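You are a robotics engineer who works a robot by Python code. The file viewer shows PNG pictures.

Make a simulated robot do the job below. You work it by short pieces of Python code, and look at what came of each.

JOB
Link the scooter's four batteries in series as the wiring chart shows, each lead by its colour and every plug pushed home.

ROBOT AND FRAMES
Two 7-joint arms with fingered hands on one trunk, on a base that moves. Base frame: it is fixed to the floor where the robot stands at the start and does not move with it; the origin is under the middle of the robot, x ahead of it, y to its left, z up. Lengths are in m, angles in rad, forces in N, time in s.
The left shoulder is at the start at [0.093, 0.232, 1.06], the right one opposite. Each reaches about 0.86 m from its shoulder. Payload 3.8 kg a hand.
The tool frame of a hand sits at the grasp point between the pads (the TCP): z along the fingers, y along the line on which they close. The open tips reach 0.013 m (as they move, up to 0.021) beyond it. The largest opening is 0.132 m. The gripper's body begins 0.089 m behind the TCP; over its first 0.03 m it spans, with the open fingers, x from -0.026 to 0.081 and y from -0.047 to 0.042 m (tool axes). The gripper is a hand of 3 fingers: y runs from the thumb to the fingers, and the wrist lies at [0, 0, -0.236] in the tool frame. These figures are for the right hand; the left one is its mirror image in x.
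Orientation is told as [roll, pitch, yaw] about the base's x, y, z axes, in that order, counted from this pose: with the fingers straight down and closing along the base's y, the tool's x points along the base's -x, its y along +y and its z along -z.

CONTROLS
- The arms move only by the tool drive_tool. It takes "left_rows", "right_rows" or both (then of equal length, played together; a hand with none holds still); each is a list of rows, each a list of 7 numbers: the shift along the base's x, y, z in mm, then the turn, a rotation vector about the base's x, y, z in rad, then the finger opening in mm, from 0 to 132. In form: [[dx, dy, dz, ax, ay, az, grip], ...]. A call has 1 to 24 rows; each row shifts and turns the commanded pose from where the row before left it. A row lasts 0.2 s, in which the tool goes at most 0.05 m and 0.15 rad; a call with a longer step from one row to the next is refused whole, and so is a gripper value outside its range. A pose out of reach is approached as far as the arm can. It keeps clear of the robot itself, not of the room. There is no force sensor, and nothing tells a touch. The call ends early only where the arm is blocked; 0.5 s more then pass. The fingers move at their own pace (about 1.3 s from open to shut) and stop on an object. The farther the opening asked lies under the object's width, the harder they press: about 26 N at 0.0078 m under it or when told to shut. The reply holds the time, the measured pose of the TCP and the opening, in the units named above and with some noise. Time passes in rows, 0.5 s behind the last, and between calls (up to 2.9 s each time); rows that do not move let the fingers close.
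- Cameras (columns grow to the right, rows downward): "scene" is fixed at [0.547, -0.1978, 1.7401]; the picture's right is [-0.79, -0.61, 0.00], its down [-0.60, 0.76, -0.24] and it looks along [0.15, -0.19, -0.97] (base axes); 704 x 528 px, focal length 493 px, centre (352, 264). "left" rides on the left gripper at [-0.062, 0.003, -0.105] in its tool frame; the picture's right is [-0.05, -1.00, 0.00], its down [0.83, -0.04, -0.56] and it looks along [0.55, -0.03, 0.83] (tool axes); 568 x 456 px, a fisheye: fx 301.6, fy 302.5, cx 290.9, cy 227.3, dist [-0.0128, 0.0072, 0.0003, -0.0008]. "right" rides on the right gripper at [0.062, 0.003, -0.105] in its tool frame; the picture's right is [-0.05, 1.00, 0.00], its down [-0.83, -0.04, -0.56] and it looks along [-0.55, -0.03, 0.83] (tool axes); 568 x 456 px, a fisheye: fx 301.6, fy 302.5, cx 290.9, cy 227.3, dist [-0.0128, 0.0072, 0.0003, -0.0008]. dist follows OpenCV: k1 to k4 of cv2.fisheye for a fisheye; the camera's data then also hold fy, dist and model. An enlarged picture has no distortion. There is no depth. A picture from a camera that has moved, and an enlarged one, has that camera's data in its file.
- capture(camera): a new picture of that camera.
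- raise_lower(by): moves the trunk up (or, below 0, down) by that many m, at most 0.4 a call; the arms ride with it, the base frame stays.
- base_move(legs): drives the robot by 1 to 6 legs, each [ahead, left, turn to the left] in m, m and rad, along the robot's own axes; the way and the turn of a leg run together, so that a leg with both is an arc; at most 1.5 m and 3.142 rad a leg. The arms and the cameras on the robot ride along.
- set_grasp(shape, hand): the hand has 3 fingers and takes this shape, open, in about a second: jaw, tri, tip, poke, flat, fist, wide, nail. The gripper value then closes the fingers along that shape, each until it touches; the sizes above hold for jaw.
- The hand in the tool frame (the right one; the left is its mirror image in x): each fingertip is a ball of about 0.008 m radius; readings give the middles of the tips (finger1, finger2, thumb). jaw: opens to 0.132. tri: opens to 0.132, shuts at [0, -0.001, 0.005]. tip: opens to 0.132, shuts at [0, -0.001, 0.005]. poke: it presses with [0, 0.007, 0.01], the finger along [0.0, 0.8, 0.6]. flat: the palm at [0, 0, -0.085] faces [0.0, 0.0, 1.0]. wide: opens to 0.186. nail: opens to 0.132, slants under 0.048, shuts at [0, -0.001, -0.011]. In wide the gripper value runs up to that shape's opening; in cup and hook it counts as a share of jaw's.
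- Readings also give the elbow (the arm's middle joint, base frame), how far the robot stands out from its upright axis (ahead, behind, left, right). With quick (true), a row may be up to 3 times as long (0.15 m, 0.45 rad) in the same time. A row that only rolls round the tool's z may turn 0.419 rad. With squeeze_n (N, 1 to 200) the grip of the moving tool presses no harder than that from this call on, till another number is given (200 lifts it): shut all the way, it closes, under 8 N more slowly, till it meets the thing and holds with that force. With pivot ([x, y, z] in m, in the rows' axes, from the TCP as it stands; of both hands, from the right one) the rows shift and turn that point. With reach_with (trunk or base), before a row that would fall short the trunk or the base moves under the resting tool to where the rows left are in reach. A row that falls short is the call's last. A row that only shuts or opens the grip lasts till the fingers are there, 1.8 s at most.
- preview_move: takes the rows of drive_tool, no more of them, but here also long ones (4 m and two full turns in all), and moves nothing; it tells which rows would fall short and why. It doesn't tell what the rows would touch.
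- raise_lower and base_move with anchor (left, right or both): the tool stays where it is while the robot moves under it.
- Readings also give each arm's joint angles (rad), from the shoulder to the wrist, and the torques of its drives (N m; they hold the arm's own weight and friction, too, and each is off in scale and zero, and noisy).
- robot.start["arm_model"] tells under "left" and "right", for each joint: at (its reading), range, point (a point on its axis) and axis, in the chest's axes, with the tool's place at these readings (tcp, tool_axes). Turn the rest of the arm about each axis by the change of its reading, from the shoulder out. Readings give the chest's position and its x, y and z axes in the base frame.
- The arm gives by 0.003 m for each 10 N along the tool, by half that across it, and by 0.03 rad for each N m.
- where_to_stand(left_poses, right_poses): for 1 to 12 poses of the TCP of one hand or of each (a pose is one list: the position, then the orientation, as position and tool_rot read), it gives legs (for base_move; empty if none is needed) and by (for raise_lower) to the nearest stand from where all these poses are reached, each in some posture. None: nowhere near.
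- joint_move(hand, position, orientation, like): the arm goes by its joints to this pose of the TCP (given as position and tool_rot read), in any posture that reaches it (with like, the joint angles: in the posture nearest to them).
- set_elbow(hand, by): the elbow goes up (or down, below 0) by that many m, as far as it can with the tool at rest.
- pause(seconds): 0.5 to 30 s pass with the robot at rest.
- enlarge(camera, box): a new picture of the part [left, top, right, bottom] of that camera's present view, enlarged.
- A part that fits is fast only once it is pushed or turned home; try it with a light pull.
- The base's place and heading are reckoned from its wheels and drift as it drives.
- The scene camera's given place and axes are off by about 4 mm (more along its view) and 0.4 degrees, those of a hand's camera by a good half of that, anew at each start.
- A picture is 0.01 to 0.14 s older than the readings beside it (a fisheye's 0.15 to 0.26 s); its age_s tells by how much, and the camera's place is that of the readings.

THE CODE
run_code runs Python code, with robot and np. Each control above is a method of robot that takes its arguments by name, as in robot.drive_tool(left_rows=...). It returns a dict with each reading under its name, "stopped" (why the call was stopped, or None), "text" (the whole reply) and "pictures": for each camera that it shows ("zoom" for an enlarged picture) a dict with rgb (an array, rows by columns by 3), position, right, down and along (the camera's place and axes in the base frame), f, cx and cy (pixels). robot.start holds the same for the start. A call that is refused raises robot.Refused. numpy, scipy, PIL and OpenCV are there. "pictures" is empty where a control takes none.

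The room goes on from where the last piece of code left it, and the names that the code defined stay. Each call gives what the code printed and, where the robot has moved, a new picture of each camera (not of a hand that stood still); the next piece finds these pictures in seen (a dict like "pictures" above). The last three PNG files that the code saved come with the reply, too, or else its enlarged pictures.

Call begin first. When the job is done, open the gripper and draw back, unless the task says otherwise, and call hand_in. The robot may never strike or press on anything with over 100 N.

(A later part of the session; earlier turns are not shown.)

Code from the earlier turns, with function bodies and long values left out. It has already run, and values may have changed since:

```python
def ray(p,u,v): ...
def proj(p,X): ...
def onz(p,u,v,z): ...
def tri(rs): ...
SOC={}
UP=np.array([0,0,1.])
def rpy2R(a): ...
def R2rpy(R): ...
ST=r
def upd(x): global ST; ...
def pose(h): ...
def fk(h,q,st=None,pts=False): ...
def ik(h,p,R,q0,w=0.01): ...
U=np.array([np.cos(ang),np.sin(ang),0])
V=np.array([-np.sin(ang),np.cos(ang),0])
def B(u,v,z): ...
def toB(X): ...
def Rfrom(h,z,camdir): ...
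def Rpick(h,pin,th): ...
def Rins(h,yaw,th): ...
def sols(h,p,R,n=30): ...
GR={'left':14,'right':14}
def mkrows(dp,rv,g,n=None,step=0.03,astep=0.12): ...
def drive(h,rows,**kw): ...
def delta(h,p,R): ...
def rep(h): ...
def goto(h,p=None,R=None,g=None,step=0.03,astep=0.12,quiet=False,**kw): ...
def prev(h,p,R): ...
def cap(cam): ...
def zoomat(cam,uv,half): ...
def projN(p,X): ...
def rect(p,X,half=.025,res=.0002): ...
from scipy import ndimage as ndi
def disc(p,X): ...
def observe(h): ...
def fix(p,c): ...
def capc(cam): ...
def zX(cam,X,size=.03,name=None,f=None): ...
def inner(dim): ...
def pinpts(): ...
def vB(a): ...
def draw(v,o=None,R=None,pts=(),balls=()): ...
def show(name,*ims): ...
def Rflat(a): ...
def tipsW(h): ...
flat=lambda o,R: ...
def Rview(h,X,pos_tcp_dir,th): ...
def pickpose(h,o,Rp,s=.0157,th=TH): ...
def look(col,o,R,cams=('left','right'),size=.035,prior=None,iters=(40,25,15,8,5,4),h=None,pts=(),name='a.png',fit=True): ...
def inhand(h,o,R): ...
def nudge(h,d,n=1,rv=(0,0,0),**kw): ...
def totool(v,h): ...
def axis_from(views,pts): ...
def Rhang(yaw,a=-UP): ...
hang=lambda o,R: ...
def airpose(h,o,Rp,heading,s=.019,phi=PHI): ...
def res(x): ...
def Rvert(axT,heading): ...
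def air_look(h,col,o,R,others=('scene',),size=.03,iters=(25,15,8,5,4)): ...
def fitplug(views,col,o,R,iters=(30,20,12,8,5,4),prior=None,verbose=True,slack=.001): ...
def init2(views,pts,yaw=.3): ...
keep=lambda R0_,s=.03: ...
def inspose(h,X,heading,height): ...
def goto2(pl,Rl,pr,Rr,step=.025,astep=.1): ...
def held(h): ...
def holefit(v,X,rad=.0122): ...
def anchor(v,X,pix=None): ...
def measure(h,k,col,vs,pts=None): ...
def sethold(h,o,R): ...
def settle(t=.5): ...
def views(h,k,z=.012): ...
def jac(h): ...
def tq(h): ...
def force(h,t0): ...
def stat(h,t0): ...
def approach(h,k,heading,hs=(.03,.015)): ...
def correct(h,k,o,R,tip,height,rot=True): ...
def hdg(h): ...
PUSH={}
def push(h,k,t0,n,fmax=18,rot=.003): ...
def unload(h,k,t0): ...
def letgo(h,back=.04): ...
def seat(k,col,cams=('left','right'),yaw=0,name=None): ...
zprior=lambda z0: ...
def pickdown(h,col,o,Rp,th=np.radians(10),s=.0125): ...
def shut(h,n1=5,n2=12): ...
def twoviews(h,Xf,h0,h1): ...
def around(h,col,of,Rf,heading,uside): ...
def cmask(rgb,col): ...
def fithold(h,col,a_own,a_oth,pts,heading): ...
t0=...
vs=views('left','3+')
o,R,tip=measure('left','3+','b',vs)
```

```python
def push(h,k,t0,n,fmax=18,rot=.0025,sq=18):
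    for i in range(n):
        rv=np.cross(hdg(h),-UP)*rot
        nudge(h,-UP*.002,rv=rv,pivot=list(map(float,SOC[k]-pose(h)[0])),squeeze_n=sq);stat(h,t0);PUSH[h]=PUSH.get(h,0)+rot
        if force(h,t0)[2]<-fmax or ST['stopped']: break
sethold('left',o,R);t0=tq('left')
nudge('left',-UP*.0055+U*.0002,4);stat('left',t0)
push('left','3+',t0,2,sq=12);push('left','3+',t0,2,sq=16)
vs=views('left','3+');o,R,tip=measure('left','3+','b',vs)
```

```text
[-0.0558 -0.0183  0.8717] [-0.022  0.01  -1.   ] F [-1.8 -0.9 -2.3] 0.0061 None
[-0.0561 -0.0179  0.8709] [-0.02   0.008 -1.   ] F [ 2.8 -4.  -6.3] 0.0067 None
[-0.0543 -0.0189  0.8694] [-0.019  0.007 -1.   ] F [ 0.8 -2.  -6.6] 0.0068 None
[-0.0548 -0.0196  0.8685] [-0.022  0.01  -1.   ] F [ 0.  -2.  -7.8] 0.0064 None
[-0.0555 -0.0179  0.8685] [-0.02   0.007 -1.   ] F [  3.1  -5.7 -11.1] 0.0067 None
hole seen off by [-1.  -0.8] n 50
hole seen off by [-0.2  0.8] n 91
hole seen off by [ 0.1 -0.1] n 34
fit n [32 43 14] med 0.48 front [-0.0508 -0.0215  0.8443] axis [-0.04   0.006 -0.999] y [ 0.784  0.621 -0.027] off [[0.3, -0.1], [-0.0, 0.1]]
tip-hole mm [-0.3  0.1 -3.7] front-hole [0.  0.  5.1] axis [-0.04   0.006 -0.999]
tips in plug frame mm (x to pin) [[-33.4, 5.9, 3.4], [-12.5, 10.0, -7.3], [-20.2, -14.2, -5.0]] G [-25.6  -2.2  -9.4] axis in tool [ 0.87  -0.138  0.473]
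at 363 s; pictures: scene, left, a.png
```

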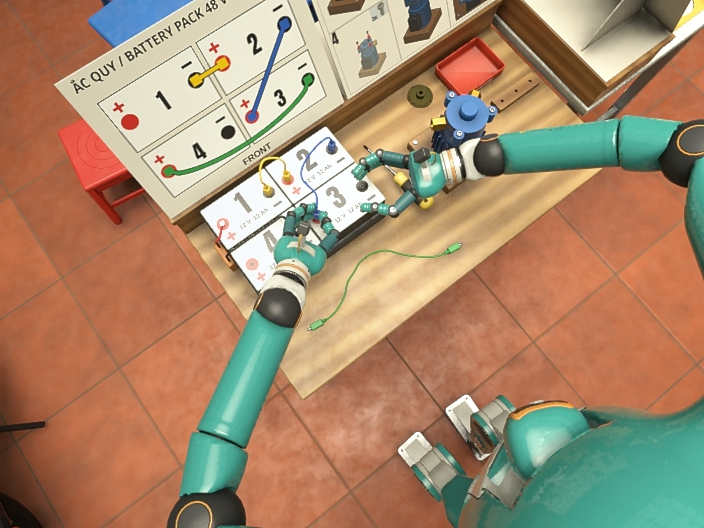

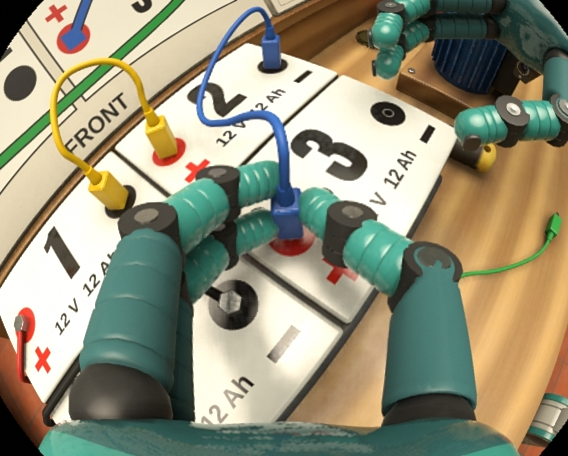

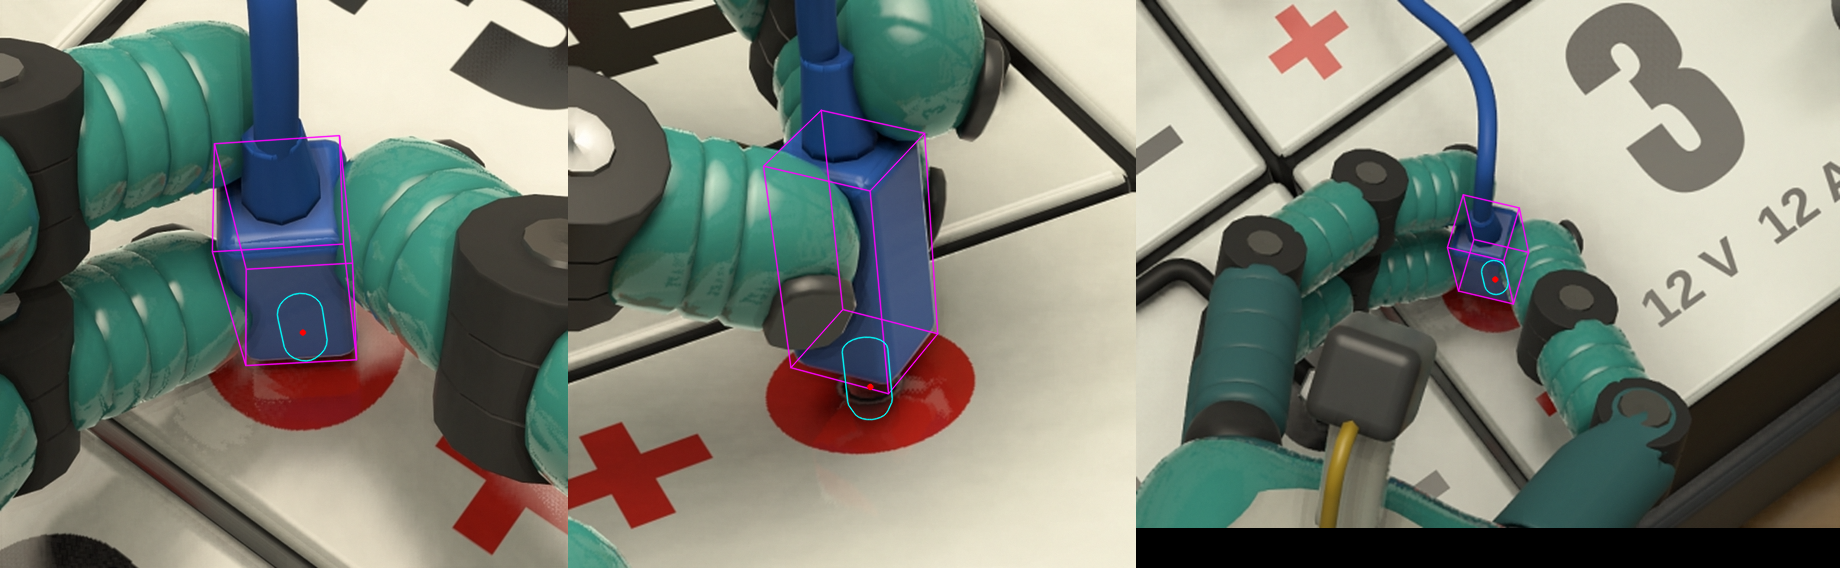

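```python
push('left','3+',t0,10,fmax=20,rot=.001,sq=18)
vs=views('left','3+');o,R,tip=measure('left','3+','b',vs)
```

```text
[-0.0547 -0.0187  0.8682] [-0.019  0.006 -1.   ] F [  0.6  -4.3 -11.4] 0.0066 None
[-0.0559 -0.0201  0.8637] [-0.026  0.012 -1.   ] F [ 0.5 -2.9 -9.6] 0.0067 None
[-0.0559 -0.0202  0.8634] [-0.024  0.009 -1.   ] F [  4.8  -7.4 -13.2] 0.0067 None
[-0.0558 -0.0202  0.8632] [-0.022  0.009 -1.   ] F [  4.1  -6.3 -14.7] 0.0065 None
[-0.0552 -0.0193  0.8637] [-0.02   0.008 -1.   ] F [  4.7  -7.4 -17.4] 0.0065 None
[-0.0552 -0.0194  0.8635] [-0.019  0.006 -1.   ] F [  7.   -9.5 -21. ] 0.0066 None
hole seen off by [-0.7 -0.5] n 33
hole seen off by [-0.1  1.4] n 82
hole seen off by [ 0.2 -0. ] n 30
fit n [31 43 13] med 0.34 front [-0.0508 -0.0214  0.8393] axis [-0.046  0.01  -0.999] y [ 0.779  0.627 -0.03 ] off [[0.2, -0.1], [0.0, -0.0]]
tip-hole mm [-0.4  0.2 -8.6] front-hole [-0.   0.1  0.2] axis [-0.046  0.01  -0.999]
tips in plug frame mm (x to pin) [[-33.4, 4.9, 4.8], [-12.5, 9.3, -5.7], [-20.1, -15.0, -3.8]] G [-25.5  -3.   -8. ] axis in tool [ 0.874 -0.141  0.465]
at 366 s; pictures: scene, left, a.png
```

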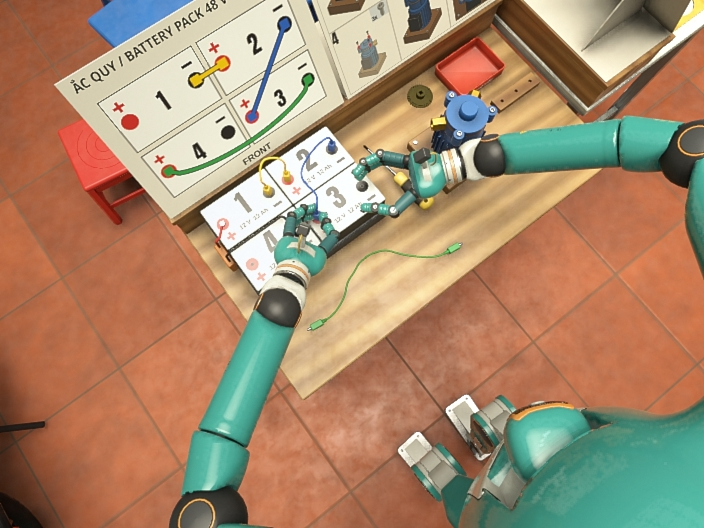

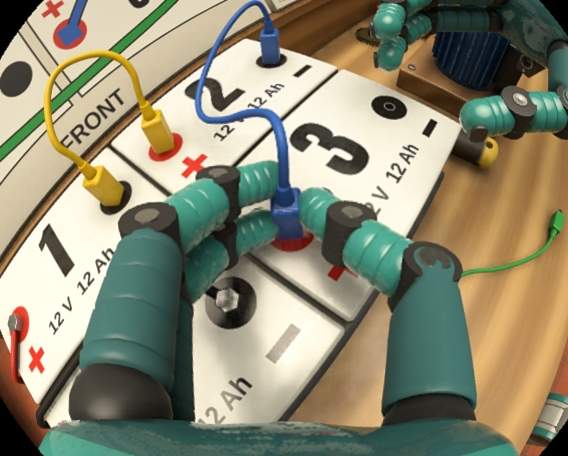

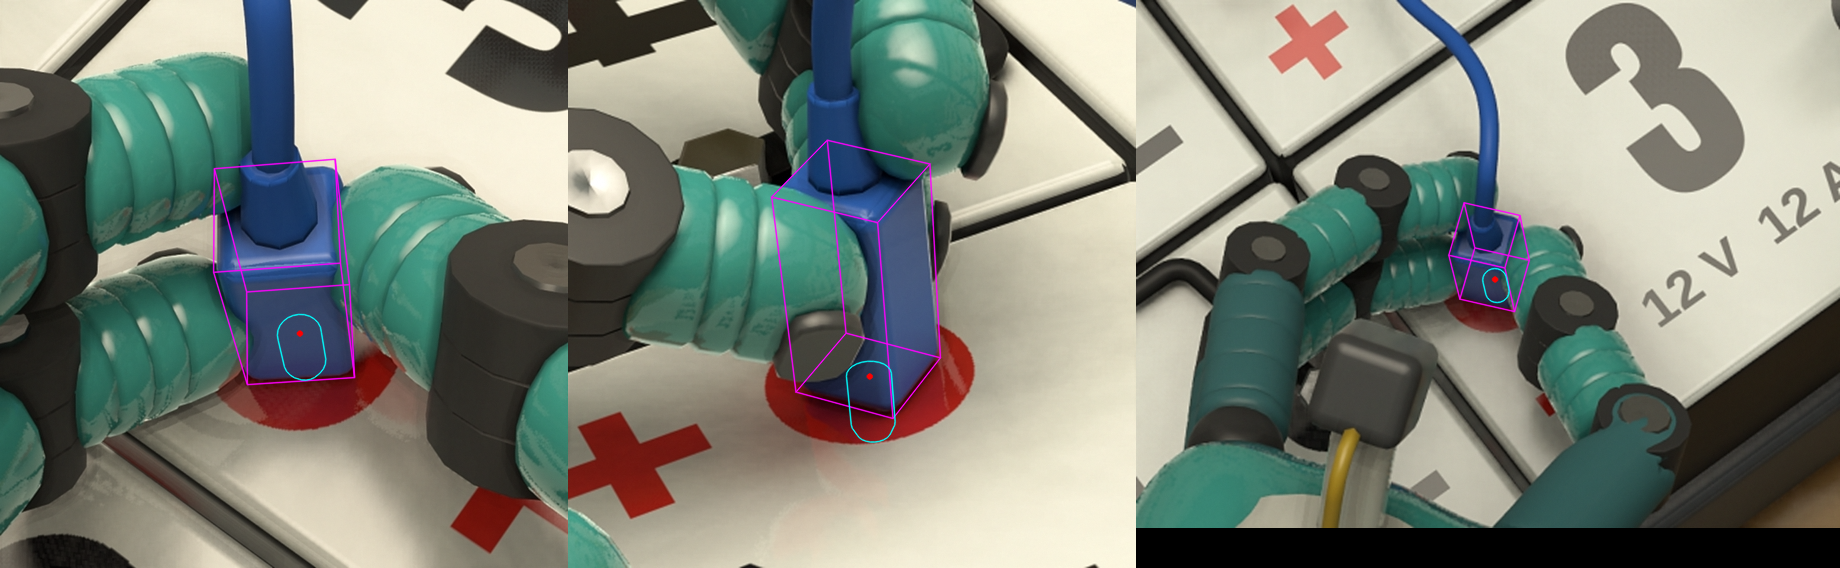

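```python
unload('left','3+',t0);letgo('left',.05)
goto('left',B(-.11,.045,.90),Rins('left',-.9,.3),g=50,step=.015);settle()
show('b.png',*seat('3+','b',yaw=.65))
goto2(B(-.2,.12,.92),Rins('left',-1.1,.3),B(-.16,-.17,.95),Rins('right',1.2,.5))
og=B(-.2505,-.236,.7482);Rg=Rflat(-V*.96-U*.27)
p,R=pickpose('right',og,Rg,s=.0127,th=np.radians(10))
goto2(B(-.29,.05,.88),Rins('left',-1.3,.2),p+UP*.17,R)
upd(robot.set_grasp(shape='nail',hand='right'))
GR['right']=26;drive('right',[[0,0,0,0,0,0,26]])
goto2(B(-.31,-.04,.81),Rins('left',-1.3,.1),p+UP*.035,R);settle()
og,Rg,vs=look('g',og,Rg,cams=('right','left'),prior=zprior(.7482),h='right')
```

```text
[-0.0557 -0.0191  0.8638] [-0.016  0.005 -1.   ] F [-2.4 -0.4 -9.4] 0.0066 None
[-0.0549 -0.0181  0.8637] [-0.021  0.009 -1.   ] F [ 2.7 -2.6 -6.8] 0.0066 None
[-0.0552 -0.0179  0.864 ] [-0.023  0.012 -1.   ] F [-4.3  4.6  0.8] 0.0065 None
[-0.0553 -0.0178  0.8626] [-0.023  0.012 -1.   ] F [0.1 1.2 2. ] 0.0065 None
[-0.0552 -0.0177  0.863 ] [-0.022  0.011 -1.   ] F [2.1 0.4 5.5] 0.0064 None
[-0.0552 -0.0177  0.863 ] [-0.02   0.009 -1.   ] F [-1.3  3.3  7.6] 0.0065 None
left B [-0.0546 -0.0179  0.8649] z [ 0.547 -0.672 -0.499] open 0.0322 q [ 1.38  0.84 -1.36  1.48  1.05 -0.23  1.79] el [-0.37  0.36  1.08]
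left B [-0.1108  0.0452  0.9   ] z [ 0.593 -0.748 -0.297] open 0.0498 q [ 1.04  1.06 -1.06  1.78  0.84 -0.1   1.93] el [-0.44  0.44  1.05]
  err mm [ 0.7 -0.4  0. ] rad [-0.002  0.001  0.001]
hole seen off by [-0.2 -0.4] n 97
hole seen off by [-0.5 -1. ] n 89
fit n [78 74] med 0.7 front [-0.0509 -0.0216  0.8398] axis [ 0.016 -0.075 -0.997] y [ 0.824  0.566 -0.029] off [[0.1, -0.0]]
3+ front above top mm [-0.  -0.1  0.7]
left B [-0.1985  0.1201  0.9209] z [ 0.436 -0.852 -0.29 ] open 0.0498 q [ 1.34  1.45 -1.61  1.95  0.74  0.36  2.13] el [-0.48  0.49  1.16]
  err [-1.5  0.3 -0.9] [ 0.007 -0.006 -0.005]
right B [-0.1596 -0.1691  0.9447] z [ 0.32   0.817 -0.48 ] open 0.0499 q [ 1.96  1.3  -2.15  1.78  0.49  0.44  2.58] el [-0.43 -0.49  1.25]
  err [-0.6 -0.7  5.3] [-0.    -0.002  0.003]
left B [-0.2348  0.0915  0.9066] z [ 0.373 -0.891 -0.258] open 0.0498 q [ 1.26  1.42 -1.57  2.01  0.74  0.37  2.02] el [-0.48  0.49  1.14]
  err [-63.9 -26.2 -26.6] [-0.06  -0.008 -0.126]
right B [-0.184  -0.1847  0.9381] z [ 0.224  0.607 -0.762] open 0.0499 q [ 2.38  1.14 -2.56  1.86  0.19  0.38  3.01] el [-0.42 -0.44  1.33]
  err [-71.2 -22.3 -23.1] [-0.736  0.48   0.051]
left B [-0.2443  0.0768  0.8966] z [ 0.358 -0.903 -0.239] open 0.0498 q [ 1.21  1.38 -1.53  2.01  0.77  0.37  1.96] el [-0.48  0.48  1.13]
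  err [-93.2 -96.3 -86.6] [-0.141 -0.018 -0.108]
right B [-0.1846 -0.1857  0.9352] z [ 0.225  0.599 -0.768] open 0.0251 q [ 2.38  1.13 -2.57  1.86  0.19  0.36  3.01] el [-0.42 -0.44  1.33]
  err [ -70.3  -21.5 -155.2] [-0.726  0.478  0.05 ]
fit n [69 43] med 0.75 front [-0.2488 -0.2354  0.7482] axis [-0.135 -0.991  0.   ] y [ 0.991 -0.135  0.001] off [[0.5, 0.2]]
at 380 s; pictures: scene, right, left, b.png, a.png
```

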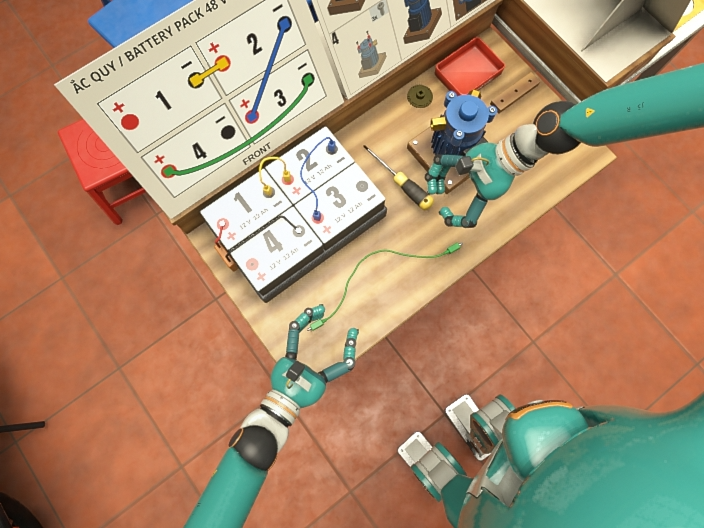

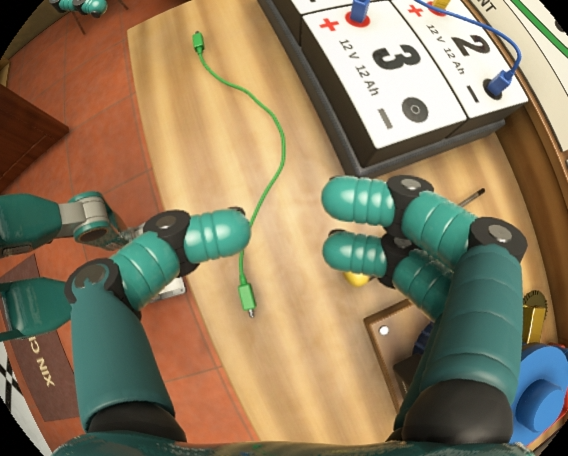

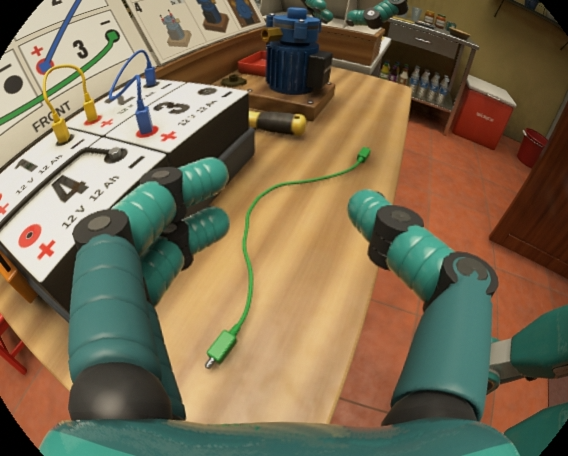

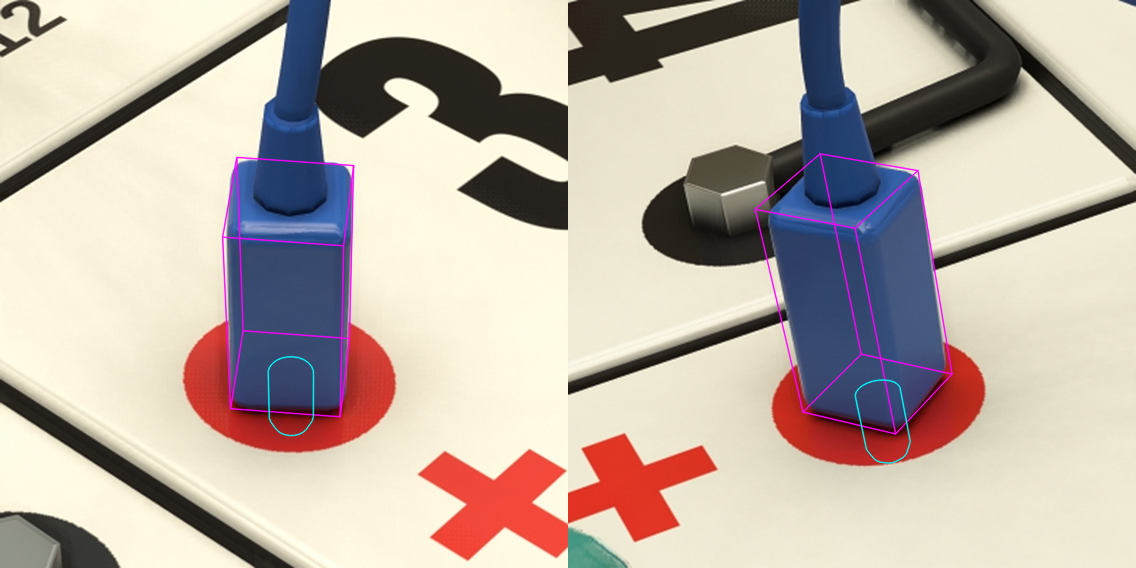

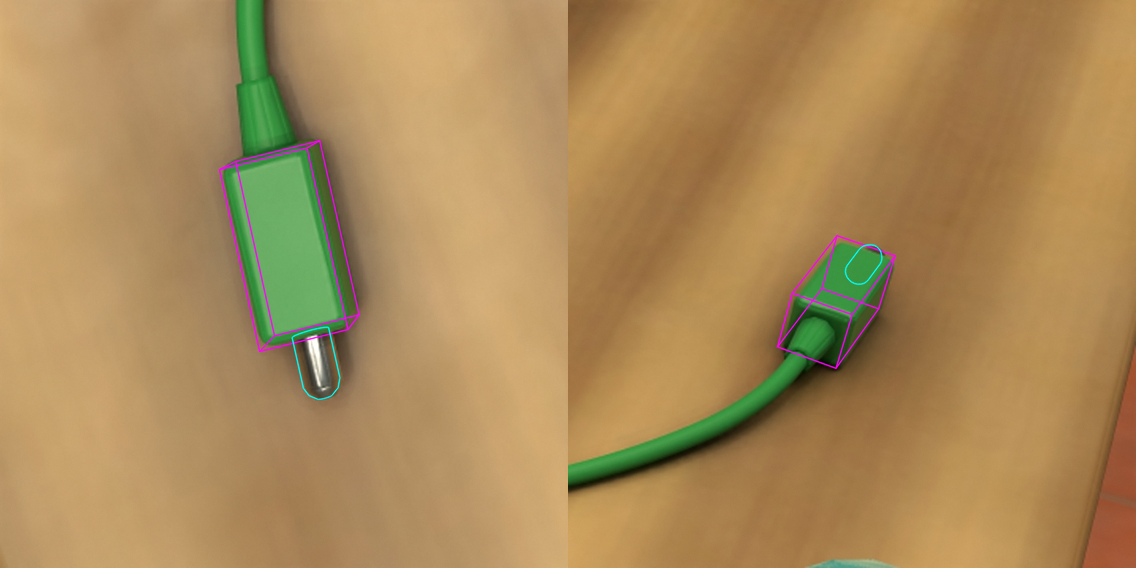

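```python
r=upd(robot.set_elbow(hand='right',by=-0.18));rep('right')
goto('right',B(-.28,-.18,.98),None)
p,R=pickpose('right',og,Rg,s=.0127,th=np.radians(10))
pp=B(-.27,-.2,.97);q,e=ik('right',pp,R,np.array([1.6,.9,-1.3,1.8,1.55,-1.5,1.2]));print(q,e)
prev('right',pp,R)
```

```text
right B [-0.1847 -0.1856  0.9352] z [ 0.225  0.599 -0.768] open 0.0251 q [ 2.38  1.13 -2.57  1.86  0.19  0.36  3.01] el [-0.42 -0.44  1.33]
right B [-0.1939 -0.1856  0.9359] z [ 0.225  0.605 -0.764] open 0.0251 q [ 2.39  1.15 -2.57  1.89  0.19  0.35  3.  ] el [-0.43 -0.44  1.33]
  err mm [-81.9  27.2  44.1] rad [0. 0. 0.]
[ 1.771   1.0425 -1.2641  1.9519  1.6757 -1.7258  1.4248] 4.493226131565009e-05
right hand would fall short: row 1, 2, 3, 4, 5, 6 (row 1: joint 3, 7 at its end (1 is at the shoulder); short by 0.014 m and 0.14 rad; another posture of the arm reaches the last pose; with reach_with the robot looks for a place from which the rows are in reach)
right fingertips at the last pose, as now bent (base frame): [[0.561, -0.518, 0.98], [0.552, -0.54, 0.984], [0.517, -0.512, 0.982]]
at 381 s; pictures: scene, right
```

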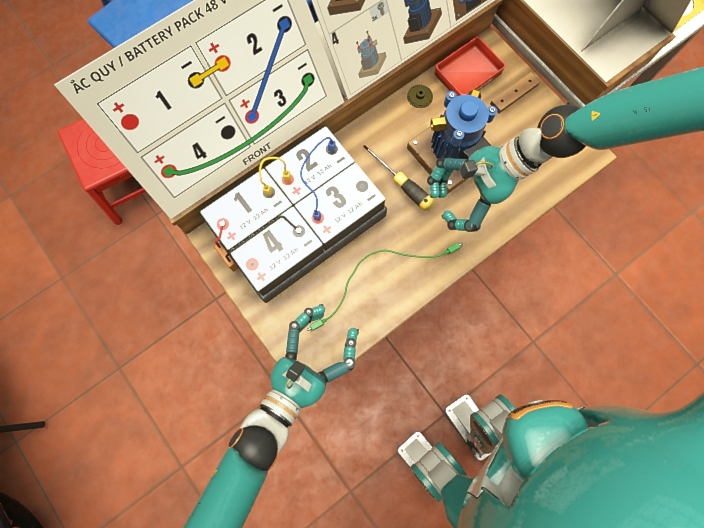

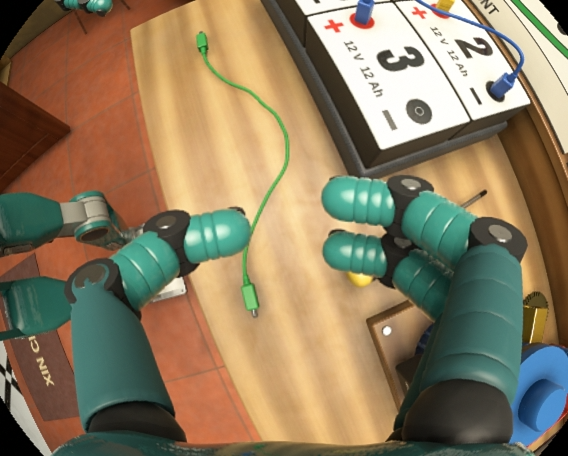

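```python
q0=np.array(ST['right_joint angles']);ok=True
for t in np.linspace(0,1,11):
    pt,Rt,P=fk('right',q0+(q-q0)*t,pts=True);b=toB(pt);print(b.round(3),vB(Rt[:,2]),toB(P[5]).round(2))
    if b[2]<.92 or b[0]>-.15: ok=False
print(ok)
if ok:
    r=upd(robot.joint_move(hand='right',position=list(pp),orientation=list(R2rpy(R)),like=list(q)));print(r['stopped']);rep('right')
```

```text
[-0.194 -0.185  0.936] [ 0.225  0.606 -0.763] [-0.25 -0.33  1.12]
[-0.152 -0.158  0.951] [ 0.387  0.597 -0.702] [-0.24 -0.3   1.12]
[-0.12  -0.144  0.963] [ 0.52   0.544 -0.659] [-0.24 -0.27  1.12]
[-0.098 -0.14   0.97 ] [ 0.612  0.456 -0.646] [-0.24 -0.25  1.12]
[-0.089 -0.144  0.971] [ 0.658  0.347 -0.668] [-0.24 -0.23  1.13]
[-0.093 -0.151  0.967] [ 0.652  0.232 -0.722] [-0.25 -0.21  1.14]
[-0.11  -0.16   0.959] [ 0.592  0.124 -0.797] [-0.25 -0.19  1.15]
[-0.14  -0.169  0.953] [ 0.483  0.03  -0.875] [-0.25 -0.18  1.16]
[-0.179 -0.178  0.95 ] [ 0.333 -0.048 -0.942] [-0.26 -0.17  1.17]
[-0.224 -0.188  0.956] [ 0.159 -0.112 -0.981] [-0.26 -0.16  1.19]
[-0.27 -0.2   0.97] [-0.023 -0.172 -0.985] [-0.26 -0.16  1.2 ]
False
at 381 s; pictures: none, as the robot has not moved
```

```python
p0,Rc=pose('right')
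for sg in(1,-1):
    t=robot.preview_move(right_rows=mkrows(np.zeros(3),Rc[:,2]*sg*.8,26,n=6)+mkrows(B(-.33,-.17,1.0)-p0,np.zeros(3),26,n=6))['text'];print(sg,t[:200])
    if t.startswith('every'):
        drive('right',mkrows(np.zeros(3),Rc[:,2]*sg*.8,26,n=6)+mkrows(B(-.33,-.17,1.0)-p0,np.zeros(3),26,n=6));rep('right');break
pp=B(-.31,-.2,1.0);q,e=ik('right',pp,R,np.array([1.6,.9,-1.3,1.8,1.55,-1.5,1.2]))
q0=np.array(ST['right_joint angles']);path=np.array([toB(fk('right',q0+(q-q0)*t)[0]) for t in np.linspace(0,1,11)]);print(path.max(0),path.min(0))
if path[:,2].min()>.96 and path[:,0].max()<-.15:
    r=upd(robot.joint_move(hand='right',position=list(pp),orientation=list(R2rpy(R)),like=list(q)));print(r['stopped']);rep('right')
```

```text
1 right hand would fall short: row 1, 2, 3, 4, 5, 6, 7, 8, 9, 10, 11, 12 (row 1: joint 3, 7 at its end (1 is at the shoulder); short by 0.002 m and 0.105 rad; another posture of the arm reaches the last
-1 right hand would fall short: row 11, 12 (row 11: joint 3, 7 at its end (1 is at the shoulder); short by 0.023 m and 0.0 rad; another posture of the arm reaches the last pose; with reach_with the robot
[-0.1064 -0.1323  1.    ] [-0.31   -0.2     0.9361]
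at 381 s; pictures: scene
```

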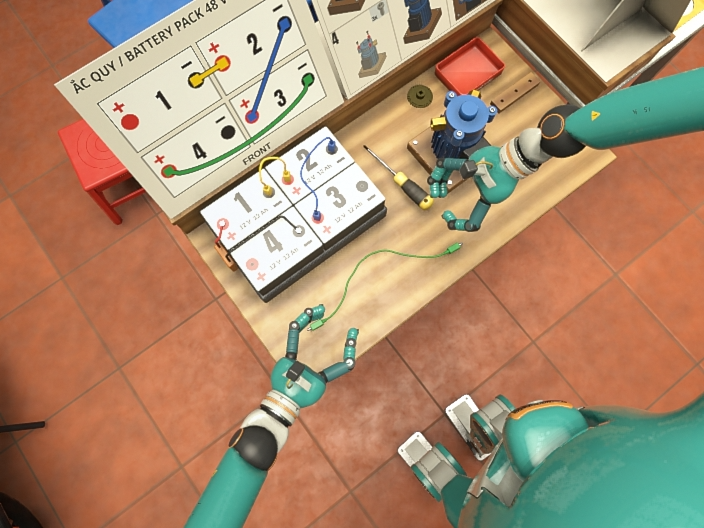

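```python
drive('right',mkrows(np.zeros(3),-Rc[:,2]*.8,26,n=6)+mkrows((B(-.33,-.17,1.01)-p0)*.62,np.zeros(3),26,n=4));rep('right')
q0=np.array(ST['right_joint angles']);path=np.array([toB(fk('right',q0+(q-q0)*t)[0]) for t in np.linspace(0,1,11)]);print(path.max(0),path.min(0))
if path[:,2].min()>.96 and path[:,0].max()<-.14:
    r=upd(robot.joint_move(hand='right',position=list(pp),orientation=list(R2rpy(R)),like=list(q)));print(r['stopped']);rep('right')
```

```text
right B [-0.2775 -0.1742  0.9825] z [ 0.232  0.601 -0.765] open 0.0251 q [ 2.6   1.39 -2.58  2.24 -0.59  0.28  2.97] el [-0.5  -0.49  1.35]
[-0.1162 -0.1099  1.0792] [-0.3097 -0.1998  0.9821]
at 384 s; pictures: scene, right
```

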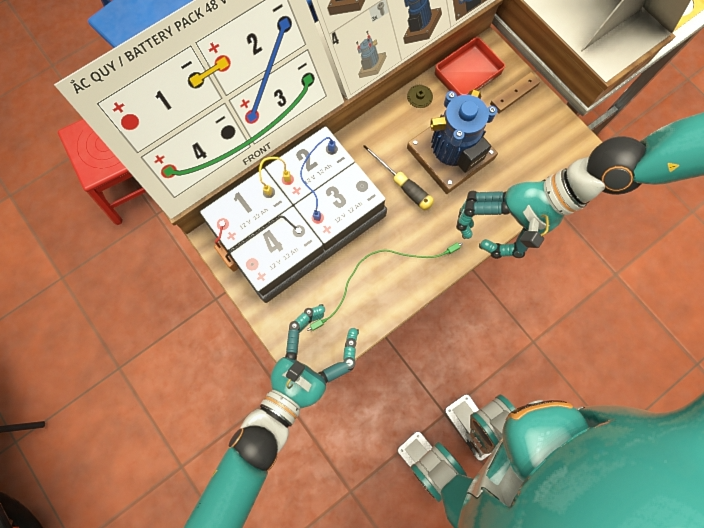

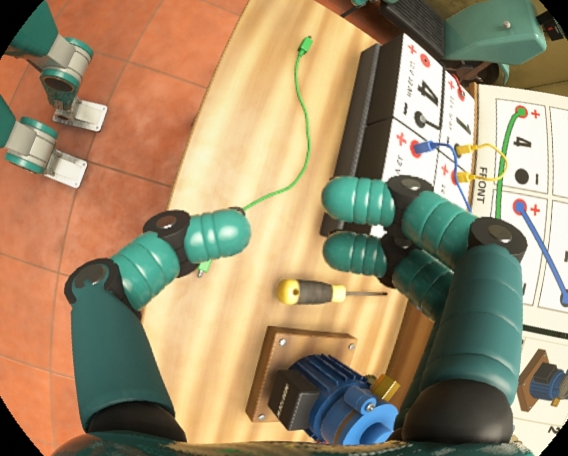

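```python
r=upd(robot.joint_move(hand='right',position=list(pp),orientation=list(R2rpy(R)),like=list(q)));print(r['stopped']);rep('right')
if ST['right_joint angles'][5]<-1:
    p,R=pickpose('right',og,Rg,s=.0127,th=np.radians(10))
    goto('right',p+UP*.12,R);settle()
    goto2(B(-.31,-.04,.81),Rins('left',-1.3,.1),p+UP*.035,R);settle()
    og,Rg,vs=look('g',og,Rg,cams=('right','left'),prior=zprior(.7482),h='right')
```

```text
None
right B [-0.3107 -0.2001  0.9991] z [-0.026 -0.171 -0.985] open 0.0247 q [ 1.79  1.09 -1.22  2.08  1.76 -1.76  1.52] el [-0.39 -0.45  1.22]
right B [-0.2456 -0.2216  0.8661] z [-0.025 -0.176 -0.984] open 0.0247 q [ 1.57  0.99 -1.34  1.84  1.45 -1.58  1.33] el [-0.38 -0.44  1.15]
  err mm [-2.  -1.4 -1.1] rad [ 0.004 -0.003  0.001]
left B [-0.3084 -0.0377  0.8099] z [ 0.268 -0.958 -0.103] open 0.0498 q [ 0.89  0.95 -1.4   1.84  0.75  0.37  1.65] el [-0.47  0.43  0.99]
  err [-2.1 -1.8  0.1] [-0.004  0.005 -0.001]
right B [-0.2475 -0.2262  0.7804] z [-0.02  -0.168 -0.986] open 0.0247 q [ 1.45  0.93 -1.43  1.77  1.31 -1.44  1.32] el [-0.38 -0.44  1.11]
  err [ 1.   2.6 -0.4] [-0.003  0.004 -0.   ]
fit n [54 46] med 0.58 front [-0.2506 -0.2344  0.7482] axis [-0.15  -0.989  0.   ] y [ 0.989 -0.15  -0.   ] off [[-0.9, -0.5]]
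at 392 s; pictures: scene, right, left, a.png
```

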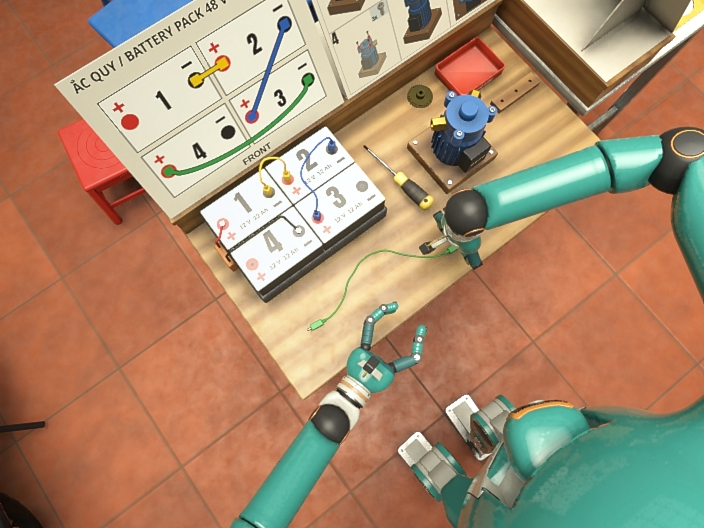

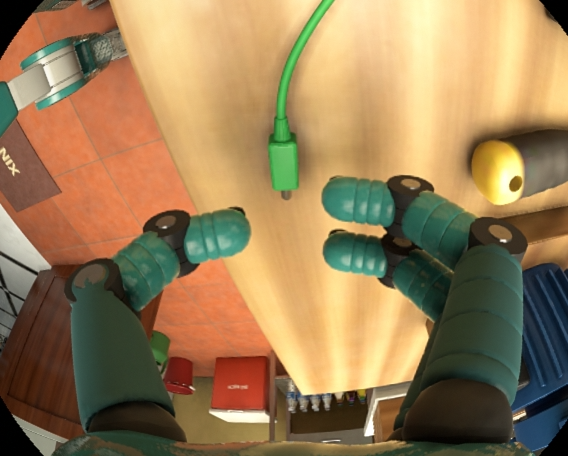

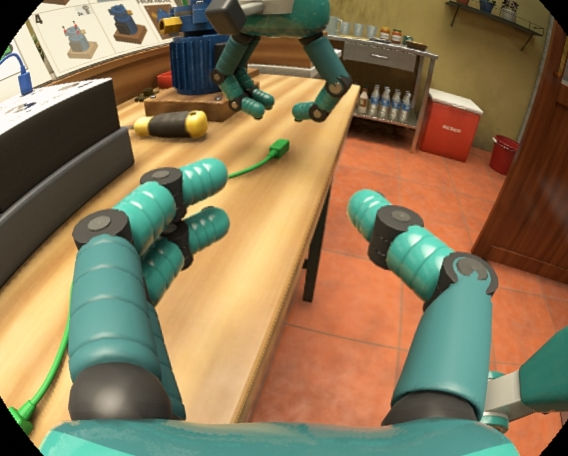

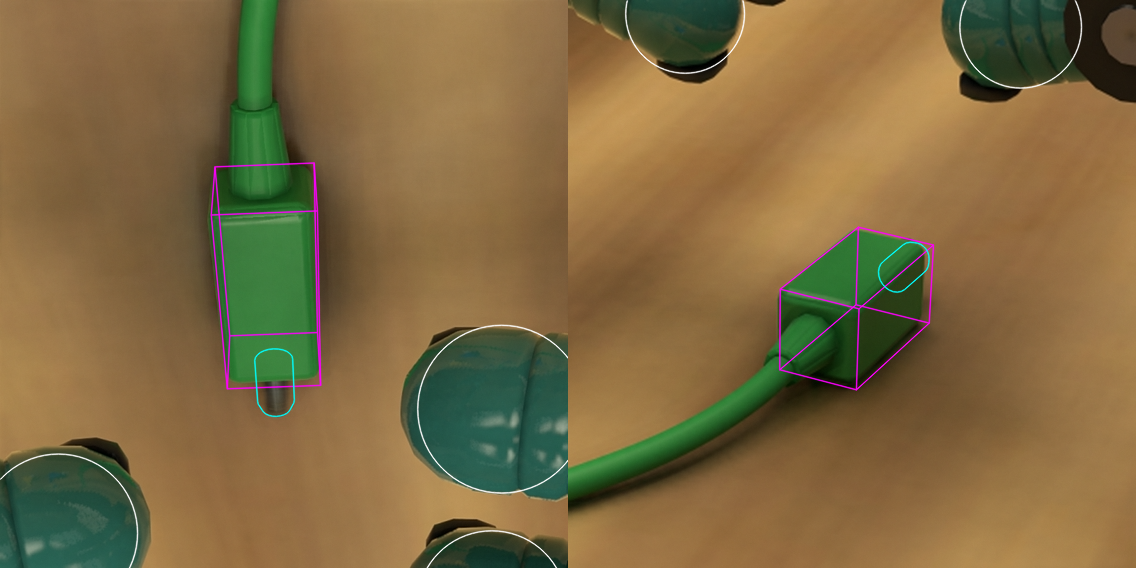

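```python
og,Rg=pickdown('right','g',og,Rg,s=.0133)
```

```text
right B [-0.2485 -0.2204  0.7516] z [-0.024 -0.169 -0.985] open 0.0247 q [ 1.41  0.88 -1.44  1.72  1.27 -1.41  1.33] el [-0.38 -0.43  1.09]
  err mm [-0.6 -1.4 -0.1] rad [-0.002  0.002 -0.004]
right B [-0.2489 -0.2215  0.7443] z [-0.031 -0.177 -0.984] open 0.0247 q [ 1.4   0.87 -1.45  1.7   1.26 -1.41  1.33] el [-0.38 -0.43  1.08]
  err mm [ 0.1 -0.4 -0.3] rad [ 0.005 -0.005  0.004]
fit n [72] med 0.95 front [-0.2489 -0.2339  0.7482] axis [-0.108 -0.994 -0.   ] y [ 0.994 -0.108  0.001] off []
tips in plug frame mm (x to pin) [[-24.7, 20.0, 4.1], [-1.9, 19.2, 9.0], [-16.1, -24.6, 7.7]] G [-13.1  -1.7  -0.6] axis in tool [-0.983  0.046  0.18 ]
[11.07  7.84  5.1   1.74  0.05 -0.08 -0.05]
at 394 s; pictures: scene, right, a.png
```

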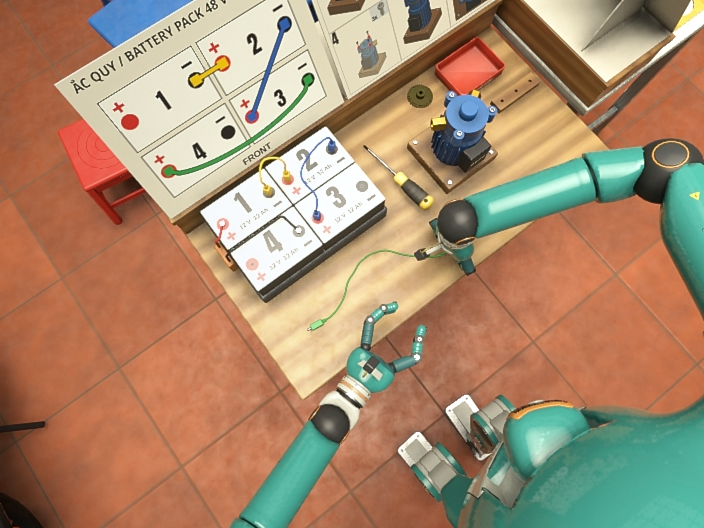

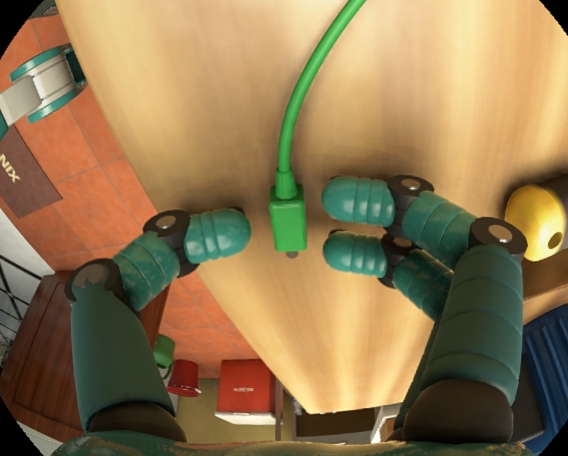

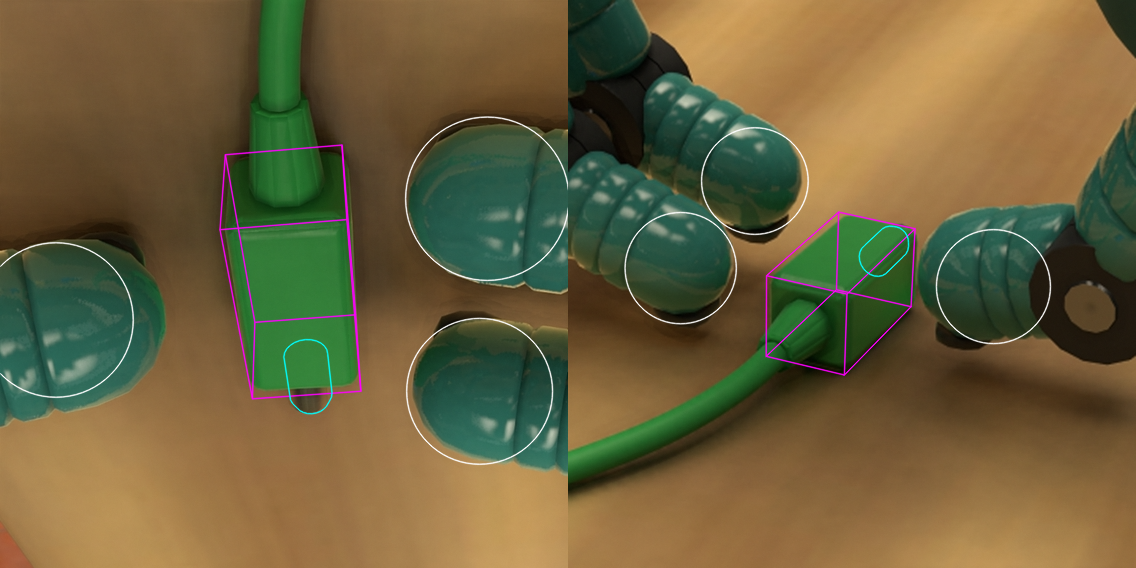

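```python
nudge('right',-UP*.0012+Rg[:,1]*.0005)
shut('right',5,10)
nudge('right',UP*.03+V*.005,5);rep('right')
if ST['right_opening']>.005:
    goto('left',B(-.3,.16,.85),Rins('left',-1.3,.15))
    goto('right',B(-.25,-.16,.88),Rpick('right',-V,np.radians(20)),step=.015,astep=.1)
    goto('right',B(-.25,-.07,1.0),Rins('right',1.55,np.radians(25)),step=.015,astep=.1)
    goto('right',B(-.25,-.02,1.07),Rins('right',1.55,np.radians(20)),step=.015)
    goto('right',B(-.25,-.02,1.145),Rins('right',1.55,np.radians(20)),step=.01)
    settle(2)
print(ST['right_opening'])
```

```text
0.0091 [[0.0124, 0.0124, -0.0115], [-0.0118, 0.0117, -0.0115], [-0.0005, -0.0149, -0.0121]]
0.0083 [[0.0121, 0.0112, -0.0108], [-0.0127, 0.0113, -0.0109], [0.0006, -0.0135, -0.0121]]
right B [-0.2486 -0.2179  0.7723] z [-0.029 -0.174 -0.984] open 0.0083 q [ 1.43  0.89 -1.42  1.75  1.3  -1.46  1.35] el [-0.37 -0.43  1.09]
left B [-0.2986  0.1587  0.8474] z [ 0.264 -0.953 -0.15 ] open 0.0498 q [ 1.05  1.43 -1.64  1.81  0.53  0.82  2.  ] el [-0.51  0.5   1.11]
  err mm [-1.   1.6  2.6] rad [-0.001 -0.002  0.   ]
right B [-0.2508 -0.1589  0.8788] z [-0.006 -0.337 -0.941] open 0.0081 q [ 1.68  0.74 -1.39  1.75  1.45 -1.76  1.36] el [-0.34 -0.36  1.15]
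  err mm [ 0.5 -1.2  1.2] rad [-0.006 -0.004  0.003]
right B [-0.2478 -0.071   1.0019] z [ 0.023  0.905 -0.425] open 0.0076 q [ 1.05  1.08 -0.7   1.92  2.08 -0.85  0.71] el [-0.45 -0.5   1.06]
  err mm [-1.9  1.5 -1.9] rad [ 0.002 -0.001  0.005]
right B [-0.251  -0.0186  1.0695] z [ 0.016  0.938 -0.346] open 0.0076 q [ 1.2   1.02 -0.71  1.95  2.07 -0.78  0.88] el [-0.41 -0.48  1.08]
  err mm [ 0.6 -1.6  0.5] rad [ 0.006  0.004 -0.006]
right B [-0.2497 -0.0215  1.1449] z [ 0.017  0.94  -0.342] open 0.0076 q [ 1.34  1.05 -0.65  1.93  2.12 -0.85  1.  ] el [-0.41 -0.48  1.12]
  err mm [0.1 1.5 0.1] rad [-0.001 -0.002 -0.002]
0.0076
at 412 s; pictures: scene, right, left
```

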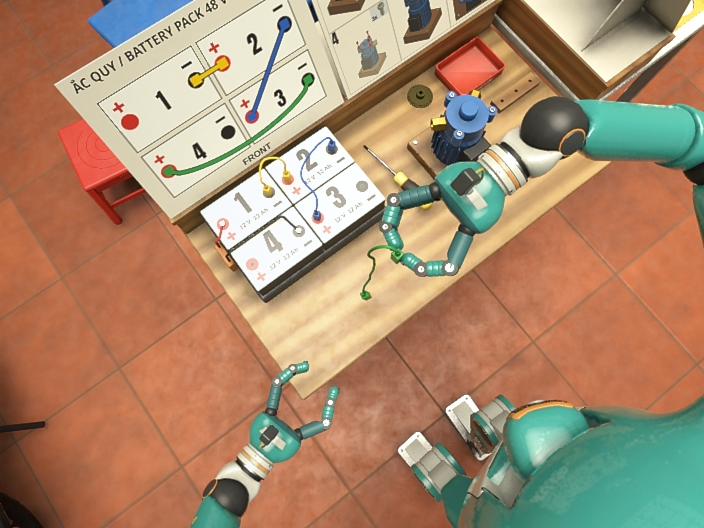

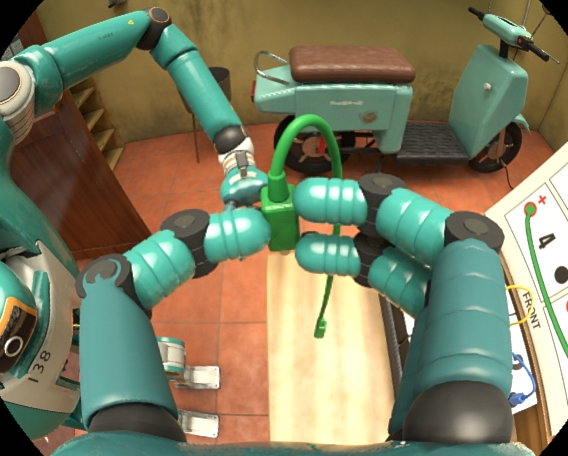

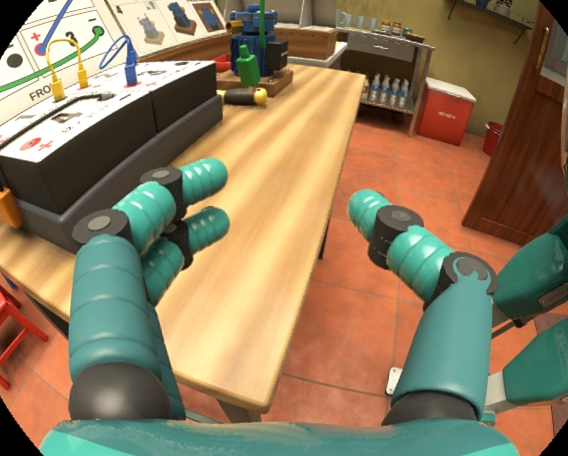

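```python
Xf,e=tri([ray(capc('left'),248,68),ray(capc('scene'),365,295),ray(capc('right'),320,329)]);print(toB(Xf),e)
u0,u1,u3=twoviews('left',Xf,-.6,-1.5)
```

```text
[-0.2241  0.0108  0.869 ] [0.0053, 0.0102, 0.0068]
left B [-0.2292  0.0675  0.8498] z [ 0.075 -0.988 -0.138] open 0.0439 q [ 1.35  1.1  -1.79  1.52  0.49  0.89  2.19] el [-0.41  0.43  1.1 ]
at 420 s; pictures: scene, left, a.png
```

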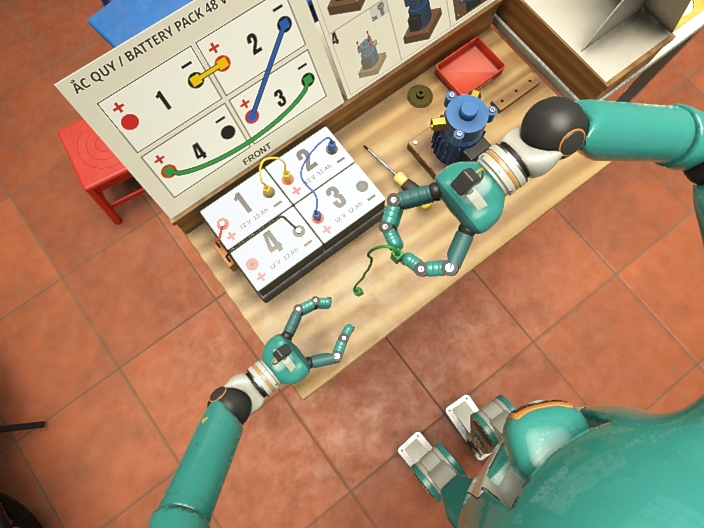

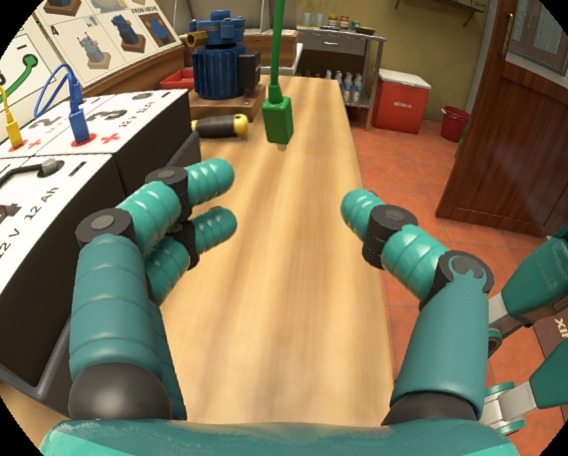

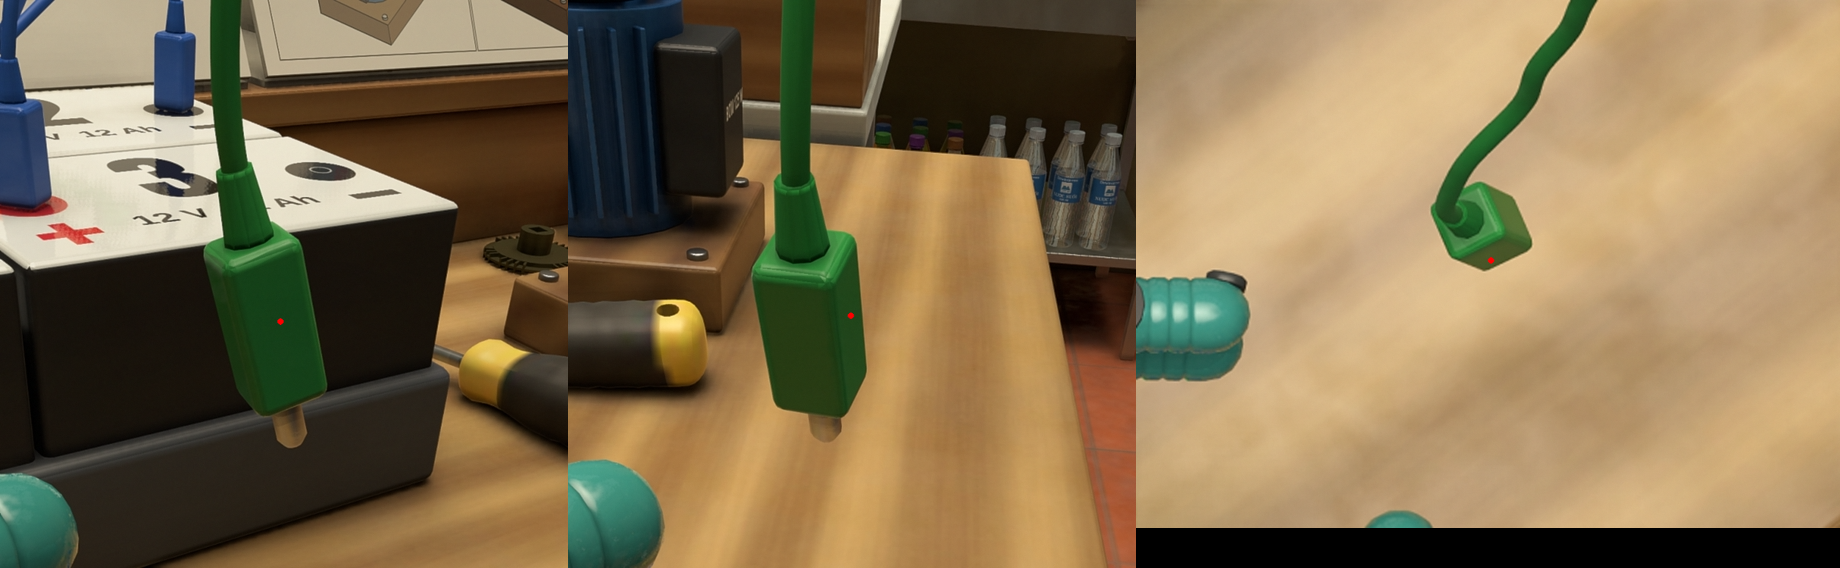

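```python
def track(cam,X,col,n=6):
    for i in range(n):
        z=zX(cam,X,.035);m,_=cmask(z['rgb'],col);m=ndi.binary_opening(m,iterations=22 if cam!='scene' else 12);yy,xx=np.nonzero(m)
        sc=np.linalg.norm(X-z['position'])/z['f']*1000;o_,d_=ray(z,xx.mean(),yy.mean());print(vB((o_+d_*((X-o_)@d_)-X)*1000).round(1),end=' ');settle(.6)
    print()
track('scene',Xf,'g')
of,R_=init2([u0,u1],[((234,174),(292,441)),((796-568,186),(826-568,436))])
for yw in(-.3,):
    of,Rf=fitplug([u1,u0,u3],'g',of,Rhang(yw,R_[:,0]),iters=(20,15,10,8,5,4))
show('a.png',*[draw(v,of,Rf) for v in(u0,u1,u3)]);print(ST['right_opening'])
```

```text
[ 13.8 -11.8   3.8] [ 13.8 -11.8   3.8] [ 13.8 -11.8   3.8] [ 13.8 -11.8   3.8] [ 13.8 -11.8   3.8] [ 13.8 -11.8   3.8] 
init [0.0002, 0.0002] [0.0003, 0.0003] 0.0437 [-0.099 -0.254 -0.962]
fit n [67 66 33] med 0.78 front [-0.2198  0.0078  0.8552] axis [-0.122 -0.249 -0.961] y [ 0.972 -0.225 -0.065] off [[1.4, 0.2], [1.6, -2.9]]
0.0073
at 423 s; pictures: scene, a.png
```

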